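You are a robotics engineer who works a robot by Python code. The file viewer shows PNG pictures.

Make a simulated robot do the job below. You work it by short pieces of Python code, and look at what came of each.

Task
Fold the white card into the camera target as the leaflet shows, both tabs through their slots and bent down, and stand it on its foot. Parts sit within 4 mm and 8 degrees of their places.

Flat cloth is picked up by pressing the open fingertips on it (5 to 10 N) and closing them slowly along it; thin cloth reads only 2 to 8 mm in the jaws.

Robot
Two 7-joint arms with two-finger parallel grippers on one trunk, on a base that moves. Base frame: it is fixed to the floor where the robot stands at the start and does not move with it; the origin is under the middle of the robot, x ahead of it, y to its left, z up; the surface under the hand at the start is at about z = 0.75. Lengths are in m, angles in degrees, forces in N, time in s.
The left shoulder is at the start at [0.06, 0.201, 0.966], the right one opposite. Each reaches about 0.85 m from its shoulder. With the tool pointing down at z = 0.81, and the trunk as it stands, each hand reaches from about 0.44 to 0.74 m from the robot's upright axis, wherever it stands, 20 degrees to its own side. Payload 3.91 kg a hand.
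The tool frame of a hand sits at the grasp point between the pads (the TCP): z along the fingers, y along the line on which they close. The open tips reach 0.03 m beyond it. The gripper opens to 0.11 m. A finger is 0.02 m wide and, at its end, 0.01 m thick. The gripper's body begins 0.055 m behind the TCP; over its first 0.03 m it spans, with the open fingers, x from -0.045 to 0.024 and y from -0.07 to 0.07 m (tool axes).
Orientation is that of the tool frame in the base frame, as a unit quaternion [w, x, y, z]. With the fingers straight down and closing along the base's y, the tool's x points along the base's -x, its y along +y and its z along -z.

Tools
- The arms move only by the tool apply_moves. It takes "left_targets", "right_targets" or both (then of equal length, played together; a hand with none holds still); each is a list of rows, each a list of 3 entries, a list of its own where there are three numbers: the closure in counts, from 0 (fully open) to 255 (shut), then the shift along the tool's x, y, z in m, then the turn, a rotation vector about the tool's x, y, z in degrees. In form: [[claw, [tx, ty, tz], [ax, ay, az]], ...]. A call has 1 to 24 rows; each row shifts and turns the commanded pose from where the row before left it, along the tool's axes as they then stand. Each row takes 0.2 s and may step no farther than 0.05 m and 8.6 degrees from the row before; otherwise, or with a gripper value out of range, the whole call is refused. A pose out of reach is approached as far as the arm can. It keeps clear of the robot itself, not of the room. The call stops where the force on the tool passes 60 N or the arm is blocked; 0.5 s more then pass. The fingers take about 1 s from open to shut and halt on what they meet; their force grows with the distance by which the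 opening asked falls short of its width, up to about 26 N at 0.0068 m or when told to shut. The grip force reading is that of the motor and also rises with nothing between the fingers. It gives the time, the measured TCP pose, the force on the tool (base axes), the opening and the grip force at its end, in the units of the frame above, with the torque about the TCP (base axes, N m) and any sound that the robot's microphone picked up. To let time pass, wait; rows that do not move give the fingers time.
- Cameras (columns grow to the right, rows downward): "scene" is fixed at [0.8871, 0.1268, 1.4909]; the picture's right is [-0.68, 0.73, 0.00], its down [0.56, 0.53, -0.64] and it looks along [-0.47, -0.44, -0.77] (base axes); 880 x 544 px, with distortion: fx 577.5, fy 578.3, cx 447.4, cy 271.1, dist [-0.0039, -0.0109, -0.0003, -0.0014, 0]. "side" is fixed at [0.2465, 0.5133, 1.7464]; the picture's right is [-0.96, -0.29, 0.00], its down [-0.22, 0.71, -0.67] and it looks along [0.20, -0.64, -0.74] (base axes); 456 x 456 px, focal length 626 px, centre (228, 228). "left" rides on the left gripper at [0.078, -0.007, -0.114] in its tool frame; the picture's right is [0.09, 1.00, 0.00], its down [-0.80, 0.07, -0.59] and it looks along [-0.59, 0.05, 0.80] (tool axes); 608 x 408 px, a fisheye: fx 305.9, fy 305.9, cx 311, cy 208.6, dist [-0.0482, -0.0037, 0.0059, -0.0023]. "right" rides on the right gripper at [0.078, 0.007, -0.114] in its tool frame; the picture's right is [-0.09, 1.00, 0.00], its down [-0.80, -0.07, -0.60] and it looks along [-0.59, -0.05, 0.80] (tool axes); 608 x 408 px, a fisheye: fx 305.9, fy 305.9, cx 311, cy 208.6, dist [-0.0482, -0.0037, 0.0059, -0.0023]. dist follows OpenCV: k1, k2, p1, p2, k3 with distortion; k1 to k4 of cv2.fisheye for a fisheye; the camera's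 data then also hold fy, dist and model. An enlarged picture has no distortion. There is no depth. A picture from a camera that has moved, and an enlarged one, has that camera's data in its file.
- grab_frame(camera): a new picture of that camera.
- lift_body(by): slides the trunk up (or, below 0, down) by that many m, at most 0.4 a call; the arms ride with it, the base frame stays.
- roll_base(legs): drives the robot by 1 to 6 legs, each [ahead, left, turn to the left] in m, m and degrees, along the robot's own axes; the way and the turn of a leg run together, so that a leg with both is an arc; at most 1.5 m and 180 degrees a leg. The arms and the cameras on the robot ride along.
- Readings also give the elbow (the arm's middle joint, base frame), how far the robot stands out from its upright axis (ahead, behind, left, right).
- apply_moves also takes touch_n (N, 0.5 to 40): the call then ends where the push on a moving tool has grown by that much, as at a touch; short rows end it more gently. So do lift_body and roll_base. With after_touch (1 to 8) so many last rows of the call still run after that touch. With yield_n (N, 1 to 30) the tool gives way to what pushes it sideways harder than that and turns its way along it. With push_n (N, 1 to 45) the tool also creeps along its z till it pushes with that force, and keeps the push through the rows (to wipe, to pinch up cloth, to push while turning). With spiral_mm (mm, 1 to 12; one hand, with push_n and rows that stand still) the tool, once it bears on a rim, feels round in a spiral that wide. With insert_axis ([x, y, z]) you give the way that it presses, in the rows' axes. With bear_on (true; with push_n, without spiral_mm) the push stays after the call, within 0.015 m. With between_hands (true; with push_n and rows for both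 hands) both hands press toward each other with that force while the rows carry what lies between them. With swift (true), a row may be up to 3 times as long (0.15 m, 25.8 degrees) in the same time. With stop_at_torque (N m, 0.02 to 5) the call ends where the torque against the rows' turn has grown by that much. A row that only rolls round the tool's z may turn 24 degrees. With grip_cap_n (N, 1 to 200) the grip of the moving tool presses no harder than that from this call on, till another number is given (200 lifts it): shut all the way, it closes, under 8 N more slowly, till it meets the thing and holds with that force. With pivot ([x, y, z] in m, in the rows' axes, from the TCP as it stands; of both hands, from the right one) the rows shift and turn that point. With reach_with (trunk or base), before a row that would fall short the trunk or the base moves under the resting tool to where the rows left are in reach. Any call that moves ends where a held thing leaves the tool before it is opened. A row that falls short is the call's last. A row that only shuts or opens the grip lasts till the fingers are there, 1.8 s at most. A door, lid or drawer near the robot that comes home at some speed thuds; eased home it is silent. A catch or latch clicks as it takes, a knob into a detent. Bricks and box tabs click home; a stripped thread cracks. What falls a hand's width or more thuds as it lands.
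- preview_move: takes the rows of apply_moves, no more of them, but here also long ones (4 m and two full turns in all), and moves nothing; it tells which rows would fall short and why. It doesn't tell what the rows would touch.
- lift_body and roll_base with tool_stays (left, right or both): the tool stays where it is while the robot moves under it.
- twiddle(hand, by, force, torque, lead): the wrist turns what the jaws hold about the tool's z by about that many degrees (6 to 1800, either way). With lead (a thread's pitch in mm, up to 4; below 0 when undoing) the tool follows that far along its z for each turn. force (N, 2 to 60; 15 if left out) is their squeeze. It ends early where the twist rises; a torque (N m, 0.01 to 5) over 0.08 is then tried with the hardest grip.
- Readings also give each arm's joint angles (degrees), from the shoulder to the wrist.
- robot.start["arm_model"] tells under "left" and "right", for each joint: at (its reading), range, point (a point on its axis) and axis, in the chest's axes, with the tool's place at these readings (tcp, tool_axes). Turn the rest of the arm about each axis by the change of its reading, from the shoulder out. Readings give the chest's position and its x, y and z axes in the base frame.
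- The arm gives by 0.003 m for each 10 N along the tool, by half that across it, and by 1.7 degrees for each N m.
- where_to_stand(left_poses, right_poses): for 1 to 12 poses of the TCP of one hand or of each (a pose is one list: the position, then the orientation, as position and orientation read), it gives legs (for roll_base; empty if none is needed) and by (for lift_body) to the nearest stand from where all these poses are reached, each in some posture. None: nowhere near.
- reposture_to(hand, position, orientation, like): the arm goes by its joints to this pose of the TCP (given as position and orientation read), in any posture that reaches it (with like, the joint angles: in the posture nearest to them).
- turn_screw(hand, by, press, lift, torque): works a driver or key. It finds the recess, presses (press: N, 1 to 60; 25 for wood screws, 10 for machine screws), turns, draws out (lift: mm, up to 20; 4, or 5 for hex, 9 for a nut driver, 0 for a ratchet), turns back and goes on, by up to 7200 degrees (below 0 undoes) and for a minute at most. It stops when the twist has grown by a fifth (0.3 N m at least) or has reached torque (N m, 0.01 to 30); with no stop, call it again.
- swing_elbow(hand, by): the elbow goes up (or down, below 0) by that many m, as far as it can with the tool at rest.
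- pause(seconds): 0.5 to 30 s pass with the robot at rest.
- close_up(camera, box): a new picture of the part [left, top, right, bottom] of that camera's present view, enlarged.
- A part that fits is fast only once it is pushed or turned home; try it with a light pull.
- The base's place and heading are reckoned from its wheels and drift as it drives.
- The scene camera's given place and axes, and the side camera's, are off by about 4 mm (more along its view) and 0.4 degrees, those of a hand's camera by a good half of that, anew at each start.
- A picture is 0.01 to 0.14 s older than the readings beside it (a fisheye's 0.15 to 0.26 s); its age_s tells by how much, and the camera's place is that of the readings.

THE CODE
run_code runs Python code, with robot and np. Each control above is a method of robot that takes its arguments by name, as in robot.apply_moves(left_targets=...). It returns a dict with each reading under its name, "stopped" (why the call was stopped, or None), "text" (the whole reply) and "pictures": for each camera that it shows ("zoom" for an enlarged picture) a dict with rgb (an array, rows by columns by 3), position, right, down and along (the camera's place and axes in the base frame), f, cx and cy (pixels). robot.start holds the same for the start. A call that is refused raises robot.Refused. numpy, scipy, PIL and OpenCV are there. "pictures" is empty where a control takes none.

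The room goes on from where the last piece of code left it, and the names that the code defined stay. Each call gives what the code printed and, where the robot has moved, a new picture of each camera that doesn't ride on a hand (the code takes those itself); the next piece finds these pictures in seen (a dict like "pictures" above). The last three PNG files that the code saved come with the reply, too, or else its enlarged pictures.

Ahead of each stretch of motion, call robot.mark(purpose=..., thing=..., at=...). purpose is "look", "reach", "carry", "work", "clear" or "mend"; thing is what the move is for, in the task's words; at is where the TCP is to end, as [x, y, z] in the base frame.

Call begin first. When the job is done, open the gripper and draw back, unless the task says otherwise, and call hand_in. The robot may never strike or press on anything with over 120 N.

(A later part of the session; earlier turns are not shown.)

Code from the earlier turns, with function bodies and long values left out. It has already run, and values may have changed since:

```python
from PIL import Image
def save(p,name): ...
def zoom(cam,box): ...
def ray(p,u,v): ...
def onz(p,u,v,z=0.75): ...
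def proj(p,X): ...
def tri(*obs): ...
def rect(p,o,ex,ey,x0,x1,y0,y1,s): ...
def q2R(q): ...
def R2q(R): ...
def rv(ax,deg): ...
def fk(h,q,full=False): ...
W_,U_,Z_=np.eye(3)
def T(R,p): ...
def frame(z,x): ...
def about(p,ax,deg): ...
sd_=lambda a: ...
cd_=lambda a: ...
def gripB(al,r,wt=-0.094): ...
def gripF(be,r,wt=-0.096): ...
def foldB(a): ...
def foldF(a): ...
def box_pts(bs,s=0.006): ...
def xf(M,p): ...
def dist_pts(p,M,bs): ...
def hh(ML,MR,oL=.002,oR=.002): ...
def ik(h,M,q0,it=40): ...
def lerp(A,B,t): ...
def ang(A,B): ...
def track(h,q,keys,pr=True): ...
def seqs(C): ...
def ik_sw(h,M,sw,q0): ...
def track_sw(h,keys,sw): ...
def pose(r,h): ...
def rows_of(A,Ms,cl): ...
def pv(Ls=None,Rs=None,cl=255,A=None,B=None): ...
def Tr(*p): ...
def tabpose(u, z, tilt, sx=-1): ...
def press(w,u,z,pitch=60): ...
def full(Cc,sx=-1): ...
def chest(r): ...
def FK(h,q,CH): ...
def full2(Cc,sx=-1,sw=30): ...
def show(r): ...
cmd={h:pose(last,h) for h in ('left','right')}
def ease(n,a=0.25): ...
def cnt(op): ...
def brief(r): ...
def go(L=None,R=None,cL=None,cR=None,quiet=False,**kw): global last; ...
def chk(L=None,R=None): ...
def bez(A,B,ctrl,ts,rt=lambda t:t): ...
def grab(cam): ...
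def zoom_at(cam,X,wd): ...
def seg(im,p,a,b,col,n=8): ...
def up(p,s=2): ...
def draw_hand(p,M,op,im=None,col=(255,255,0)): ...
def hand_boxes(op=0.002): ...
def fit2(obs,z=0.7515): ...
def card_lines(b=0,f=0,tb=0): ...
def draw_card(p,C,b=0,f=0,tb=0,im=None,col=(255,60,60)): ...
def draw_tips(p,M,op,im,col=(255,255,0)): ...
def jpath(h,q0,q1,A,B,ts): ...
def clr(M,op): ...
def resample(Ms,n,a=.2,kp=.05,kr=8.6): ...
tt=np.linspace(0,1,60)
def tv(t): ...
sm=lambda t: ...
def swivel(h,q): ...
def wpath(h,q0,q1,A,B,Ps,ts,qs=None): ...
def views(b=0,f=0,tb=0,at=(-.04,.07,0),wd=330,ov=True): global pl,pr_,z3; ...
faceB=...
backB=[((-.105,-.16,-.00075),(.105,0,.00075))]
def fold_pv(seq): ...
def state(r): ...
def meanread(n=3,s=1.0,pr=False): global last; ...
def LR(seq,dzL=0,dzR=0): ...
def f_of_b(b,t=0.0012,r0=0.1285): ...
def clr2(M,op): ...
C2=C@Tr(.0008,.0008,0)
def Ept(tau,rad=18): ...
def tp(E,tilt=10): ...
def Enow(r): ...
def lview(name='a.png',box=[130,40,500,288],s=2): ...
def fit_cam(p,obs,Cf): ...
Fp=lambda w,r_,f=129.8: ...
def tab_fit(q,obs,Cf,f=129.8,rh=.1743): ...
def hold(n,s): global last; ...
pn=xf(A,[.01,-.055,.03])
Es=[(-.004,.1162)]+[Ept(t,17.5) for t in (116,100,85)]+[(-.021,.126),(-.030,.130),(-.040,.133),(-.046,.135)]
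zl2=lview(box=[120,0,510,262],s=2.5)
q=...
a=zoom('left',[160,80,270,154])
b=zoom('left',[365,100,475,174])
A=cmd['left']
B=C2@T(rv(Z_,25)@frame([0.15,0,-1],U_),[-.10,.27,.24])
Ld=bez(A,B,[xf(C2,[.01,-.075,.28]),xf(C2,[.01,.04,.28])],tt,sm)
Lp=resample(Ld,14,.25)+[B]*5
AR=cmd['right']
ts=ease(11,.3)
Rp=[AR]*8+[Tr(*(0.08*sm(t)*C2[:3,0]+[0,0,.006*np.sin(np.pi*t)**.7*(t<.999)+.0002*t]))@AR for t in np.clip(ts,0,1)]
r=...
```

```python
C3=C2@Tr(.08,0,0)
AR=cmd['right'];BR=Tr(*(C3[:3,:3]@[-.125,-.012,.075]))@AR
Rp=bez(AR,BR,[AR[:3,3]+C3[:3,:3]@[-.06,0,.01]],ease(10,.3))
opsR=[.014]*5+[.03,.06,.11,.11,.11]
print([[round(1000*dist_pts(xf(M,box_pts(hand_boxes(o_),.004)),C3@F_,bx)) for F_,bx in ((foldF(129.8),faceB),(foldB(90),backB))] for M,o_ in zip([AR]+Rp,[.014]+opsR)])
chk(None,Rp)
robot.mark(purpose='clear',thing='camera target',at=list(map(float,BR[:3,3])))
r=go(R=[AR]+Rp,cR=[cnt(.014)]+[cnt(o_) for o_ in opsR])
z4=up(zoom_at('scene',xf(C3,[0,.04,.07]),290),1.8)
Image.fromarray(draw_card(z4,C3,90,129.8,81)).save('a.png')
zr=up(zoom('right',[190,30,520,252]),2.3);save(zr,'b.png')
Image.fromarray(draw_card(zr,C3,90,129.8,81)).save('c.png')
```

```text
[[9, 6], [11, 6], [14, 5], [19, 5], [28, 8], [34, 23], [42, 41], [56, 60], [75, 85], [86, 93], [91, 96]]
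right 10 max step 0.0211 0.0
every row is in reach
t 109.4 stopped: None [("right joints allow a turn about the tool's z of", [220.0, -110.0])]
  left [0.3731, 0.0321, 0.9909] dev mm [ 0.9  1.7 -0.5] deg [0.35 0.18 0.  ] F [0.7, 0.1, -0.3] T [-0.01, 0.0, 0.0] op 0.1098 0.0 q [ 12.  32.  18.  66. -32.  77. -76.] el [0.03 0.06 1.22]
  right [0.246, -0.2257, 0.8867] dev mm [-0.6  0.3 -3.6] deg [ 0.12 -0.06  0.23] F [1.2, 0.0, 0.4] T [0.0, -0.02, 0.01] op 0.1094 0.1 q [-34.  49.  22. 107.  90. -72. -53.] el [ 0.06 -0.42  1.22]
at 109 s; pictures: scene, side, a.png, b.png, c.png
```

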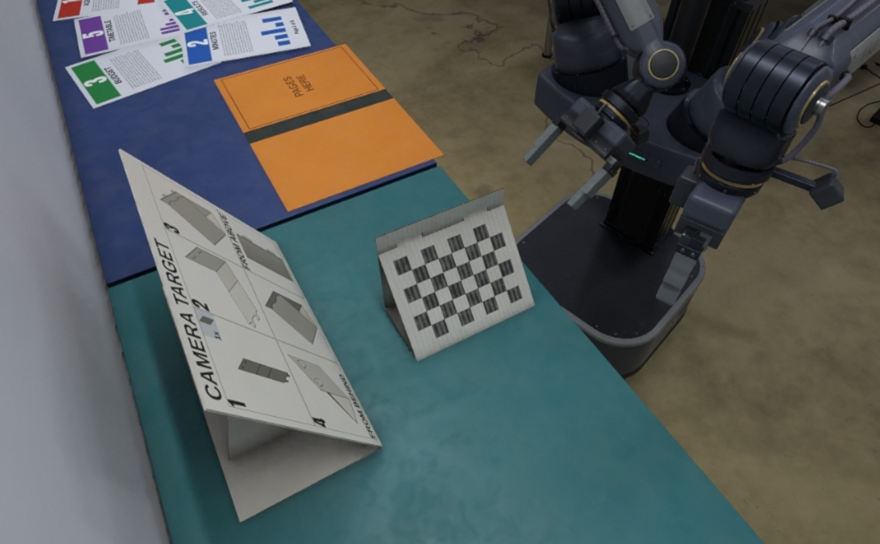

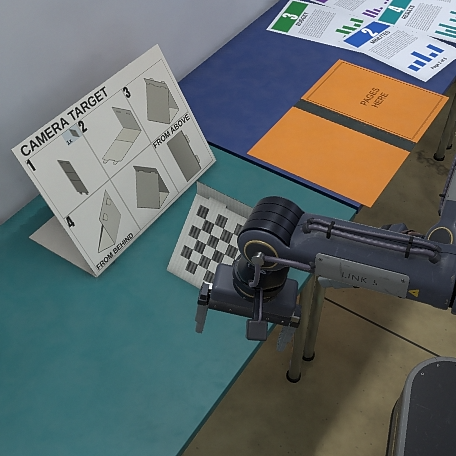

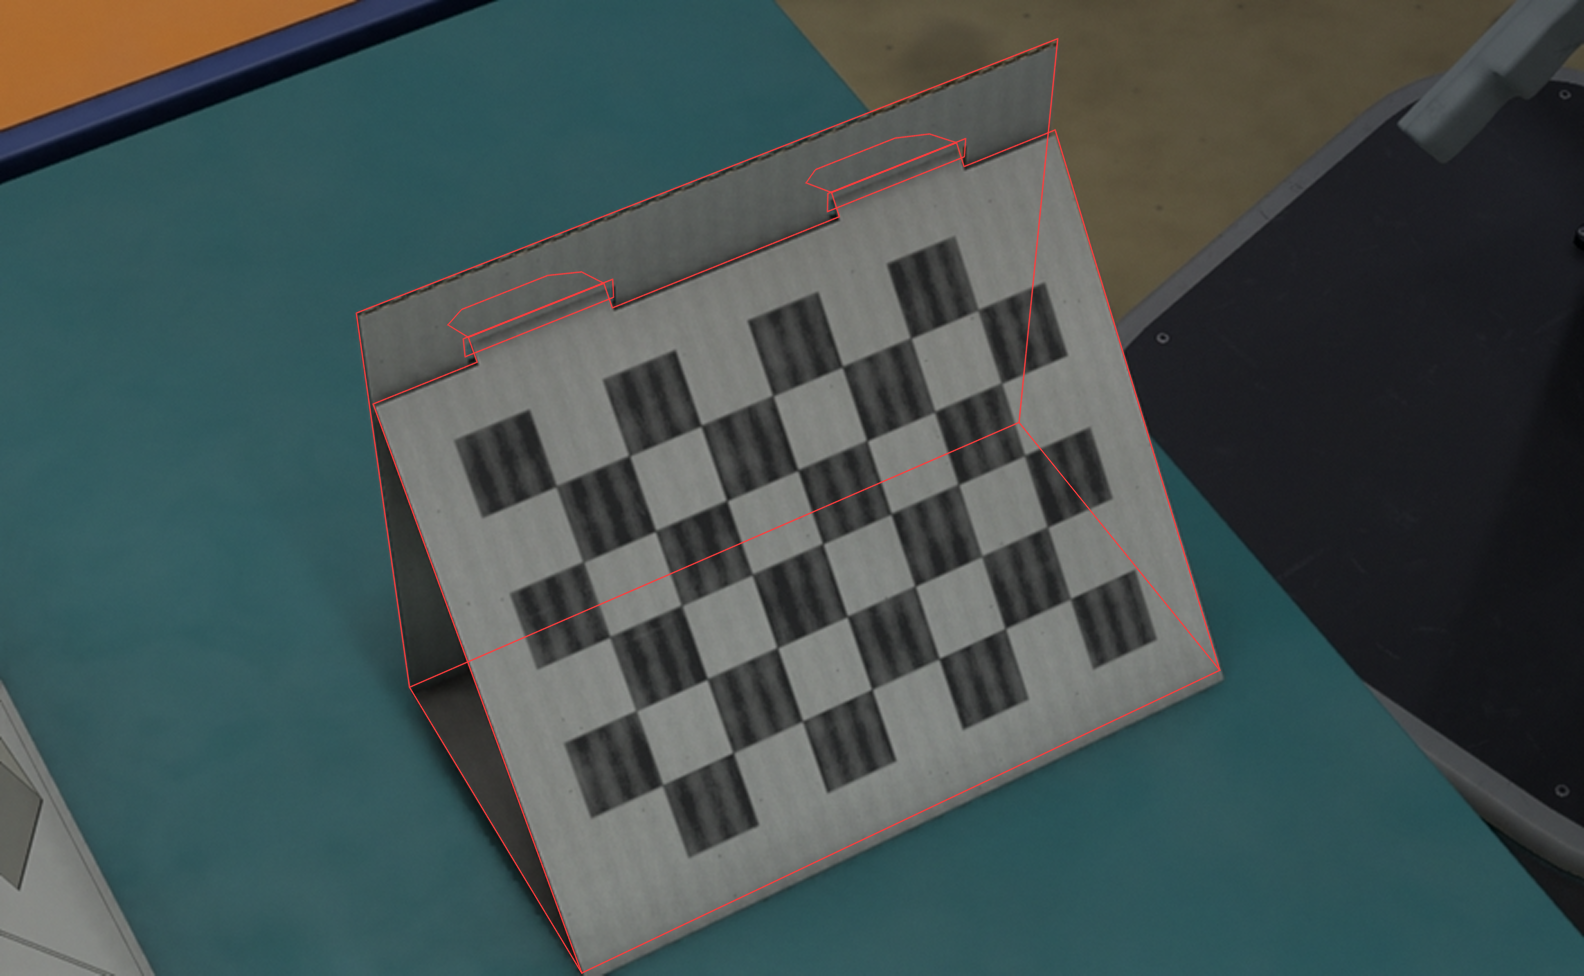

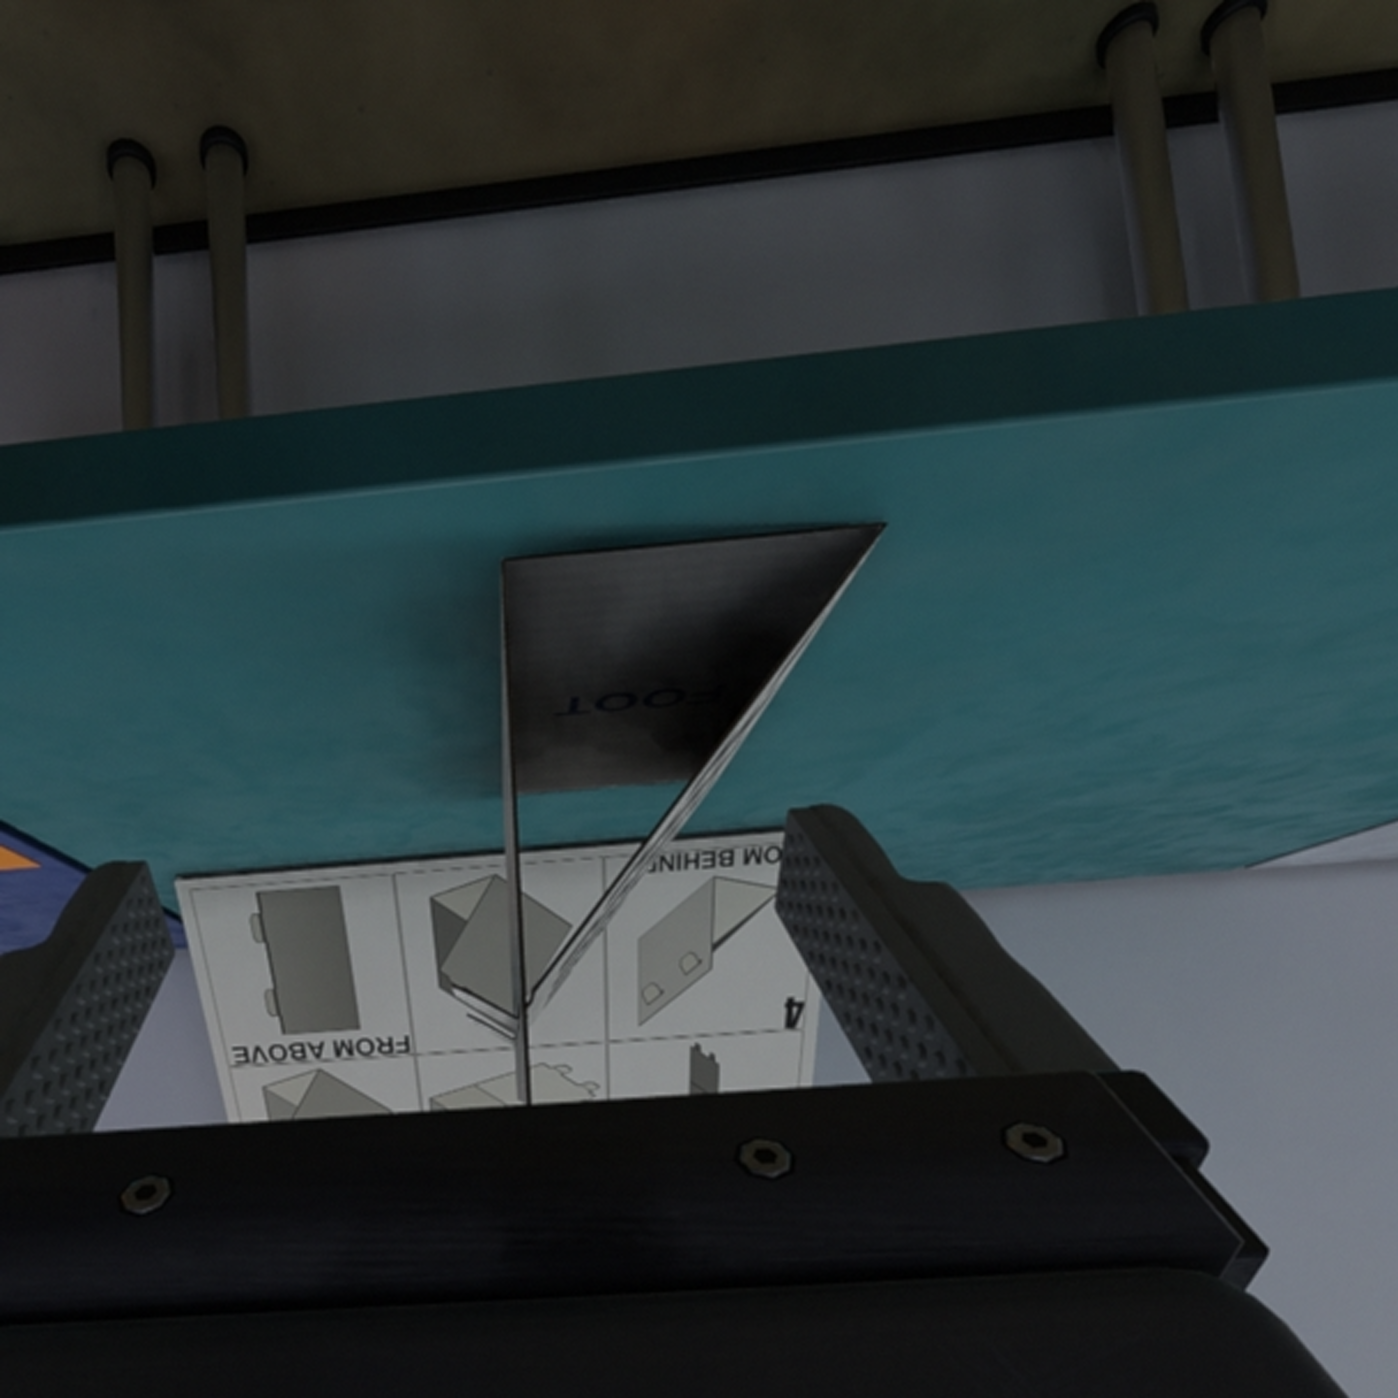

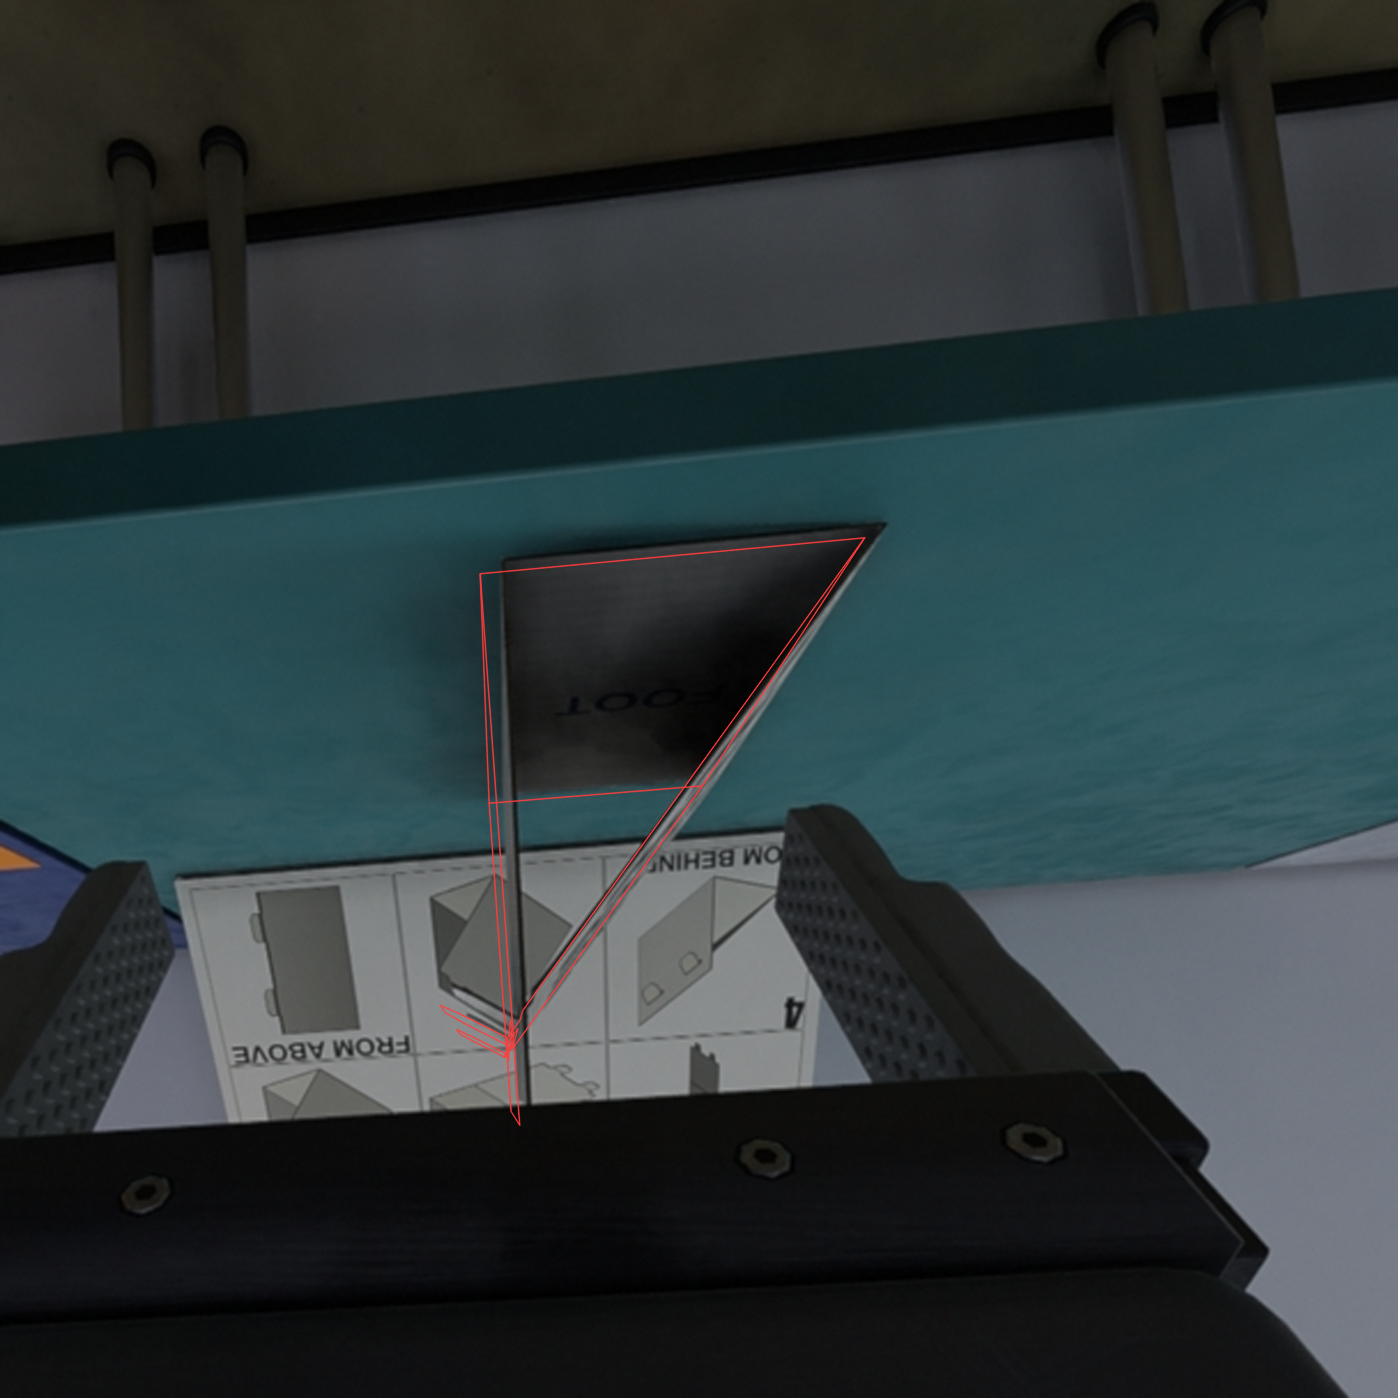

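```python
q=fit_cam(zr,[(502,560,(-.105,0,0)),(885,523,(-.105,.110,0)),(527,1002,Fp(-105,167))],C3)
def onw(p,u,v,w):
    o_,d=ray(p,u,v);o_=xf(np.linalg.inv(C3),o_);d=C3[:3,:3].T@d;return o_+d*(w-o_[0])/d[0]
for p in (zr,q):
    b0,f0,sh,bt=[onw(p,*uv,-.105) for uv in [(503,560),(885,523),(529,1001),(528,1100)]]
    an=lambda a,b:np.degrees(np.arccos(a@b/np.linalg.norm(a)/np.linalg.norm(b)))
    print('foot',np.linalg.norm(f0-b0),'BACK/FOOT',an(bt-b0,f0-b0),'FACE/FOOT',an(sh-f0,b0-f0))
r=robot.pause(seconds=2.0);print(r.get('heard'))
z=up(zoom('right',[255,165,365,239]),1.6);Image.fromarray(z['rgb'][::-1,::-1]).save('a.png')
save(up(zoom_at('scene',xf(C3,[0,0,.125]),160),1.4),'b.png')
```

```text
cam corr [ 1.4 -0.1  1.4] [-1.12  0.01 -0.53] res [-6.4 -1.9  1.   3.3  5.2 -1.2]
foot 0.10917218668455184 BACK/FOOT 91.67418006012603 FACE/FOOT 49.23394990428023
foot 0.10770808668658742 BACK/FOOT 91.3450433640002 FACE/FOOT 49.53227393728394
None
at 111 s; pictures: scene, side, a.png, b.png
```

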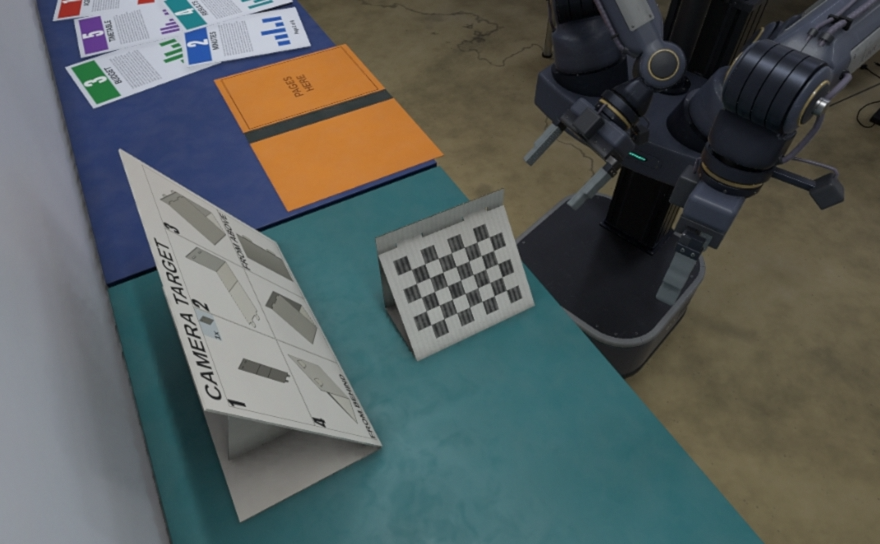

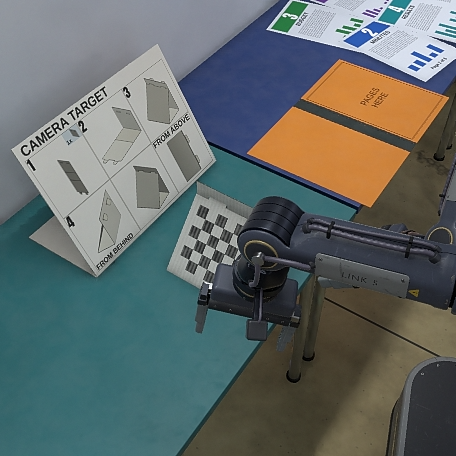

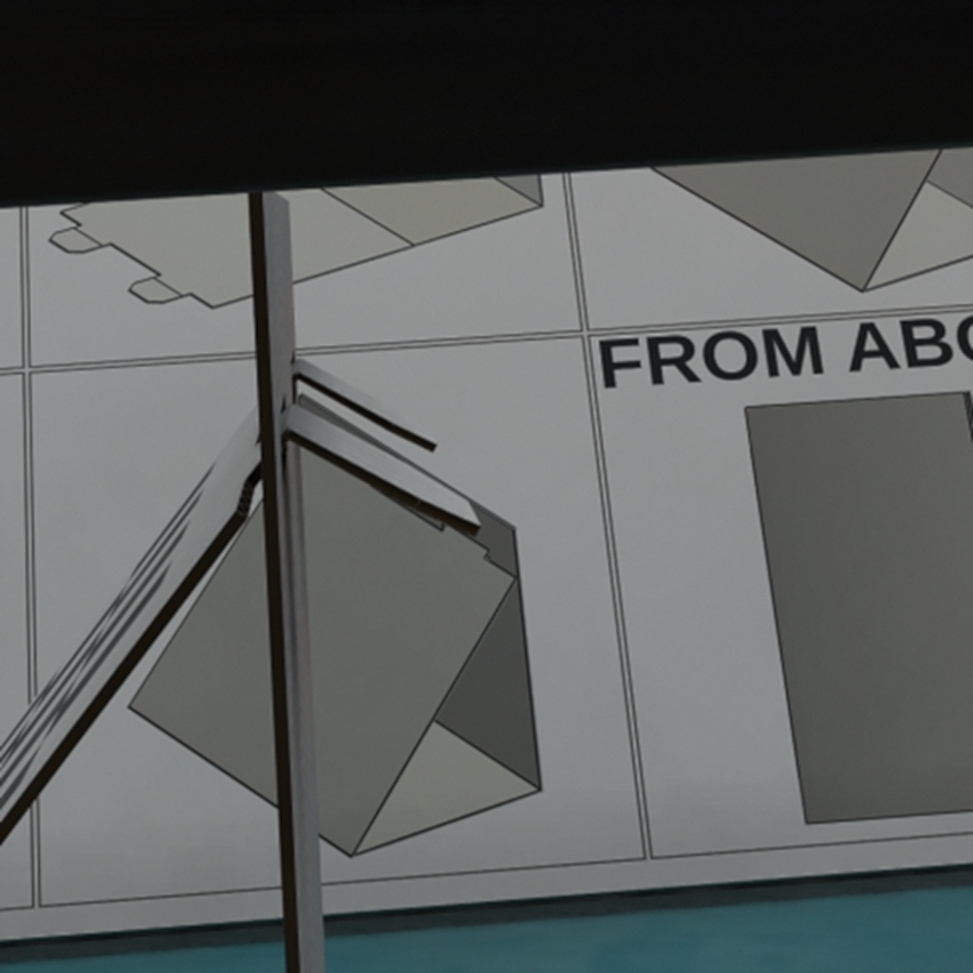

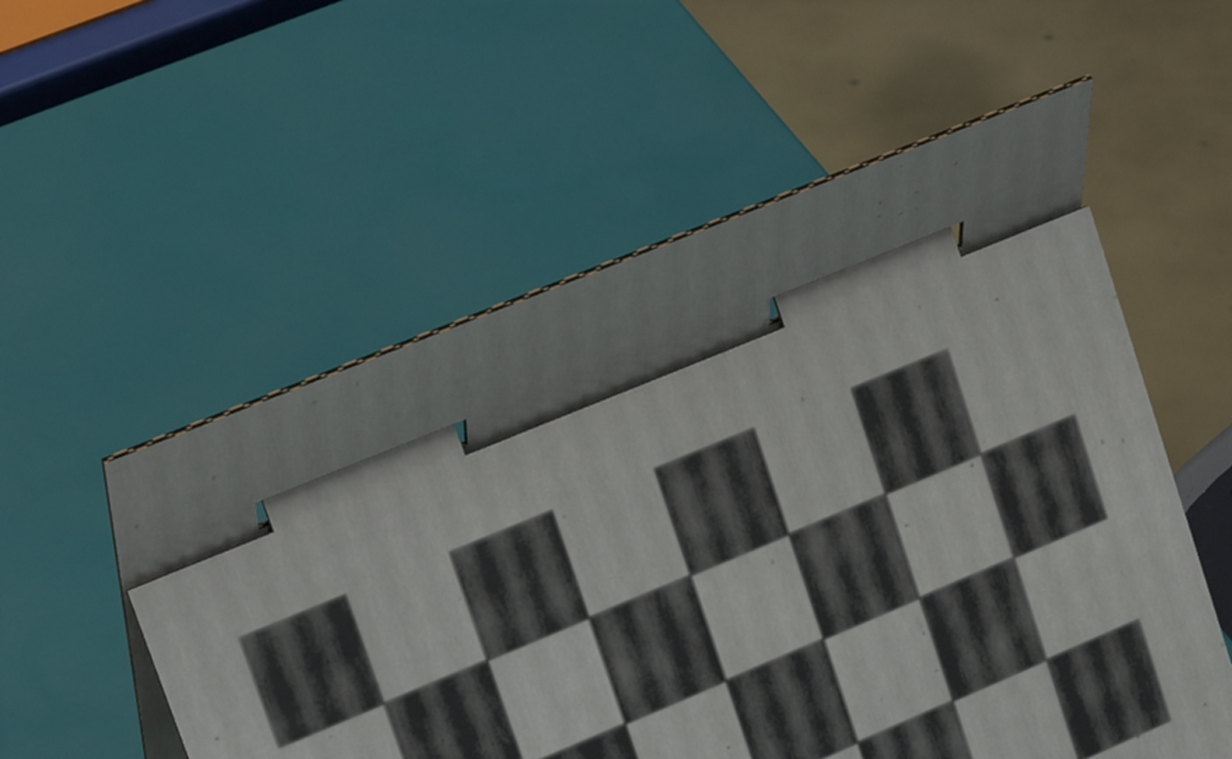

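Request:
hand_in()

```text
Handed in.
```

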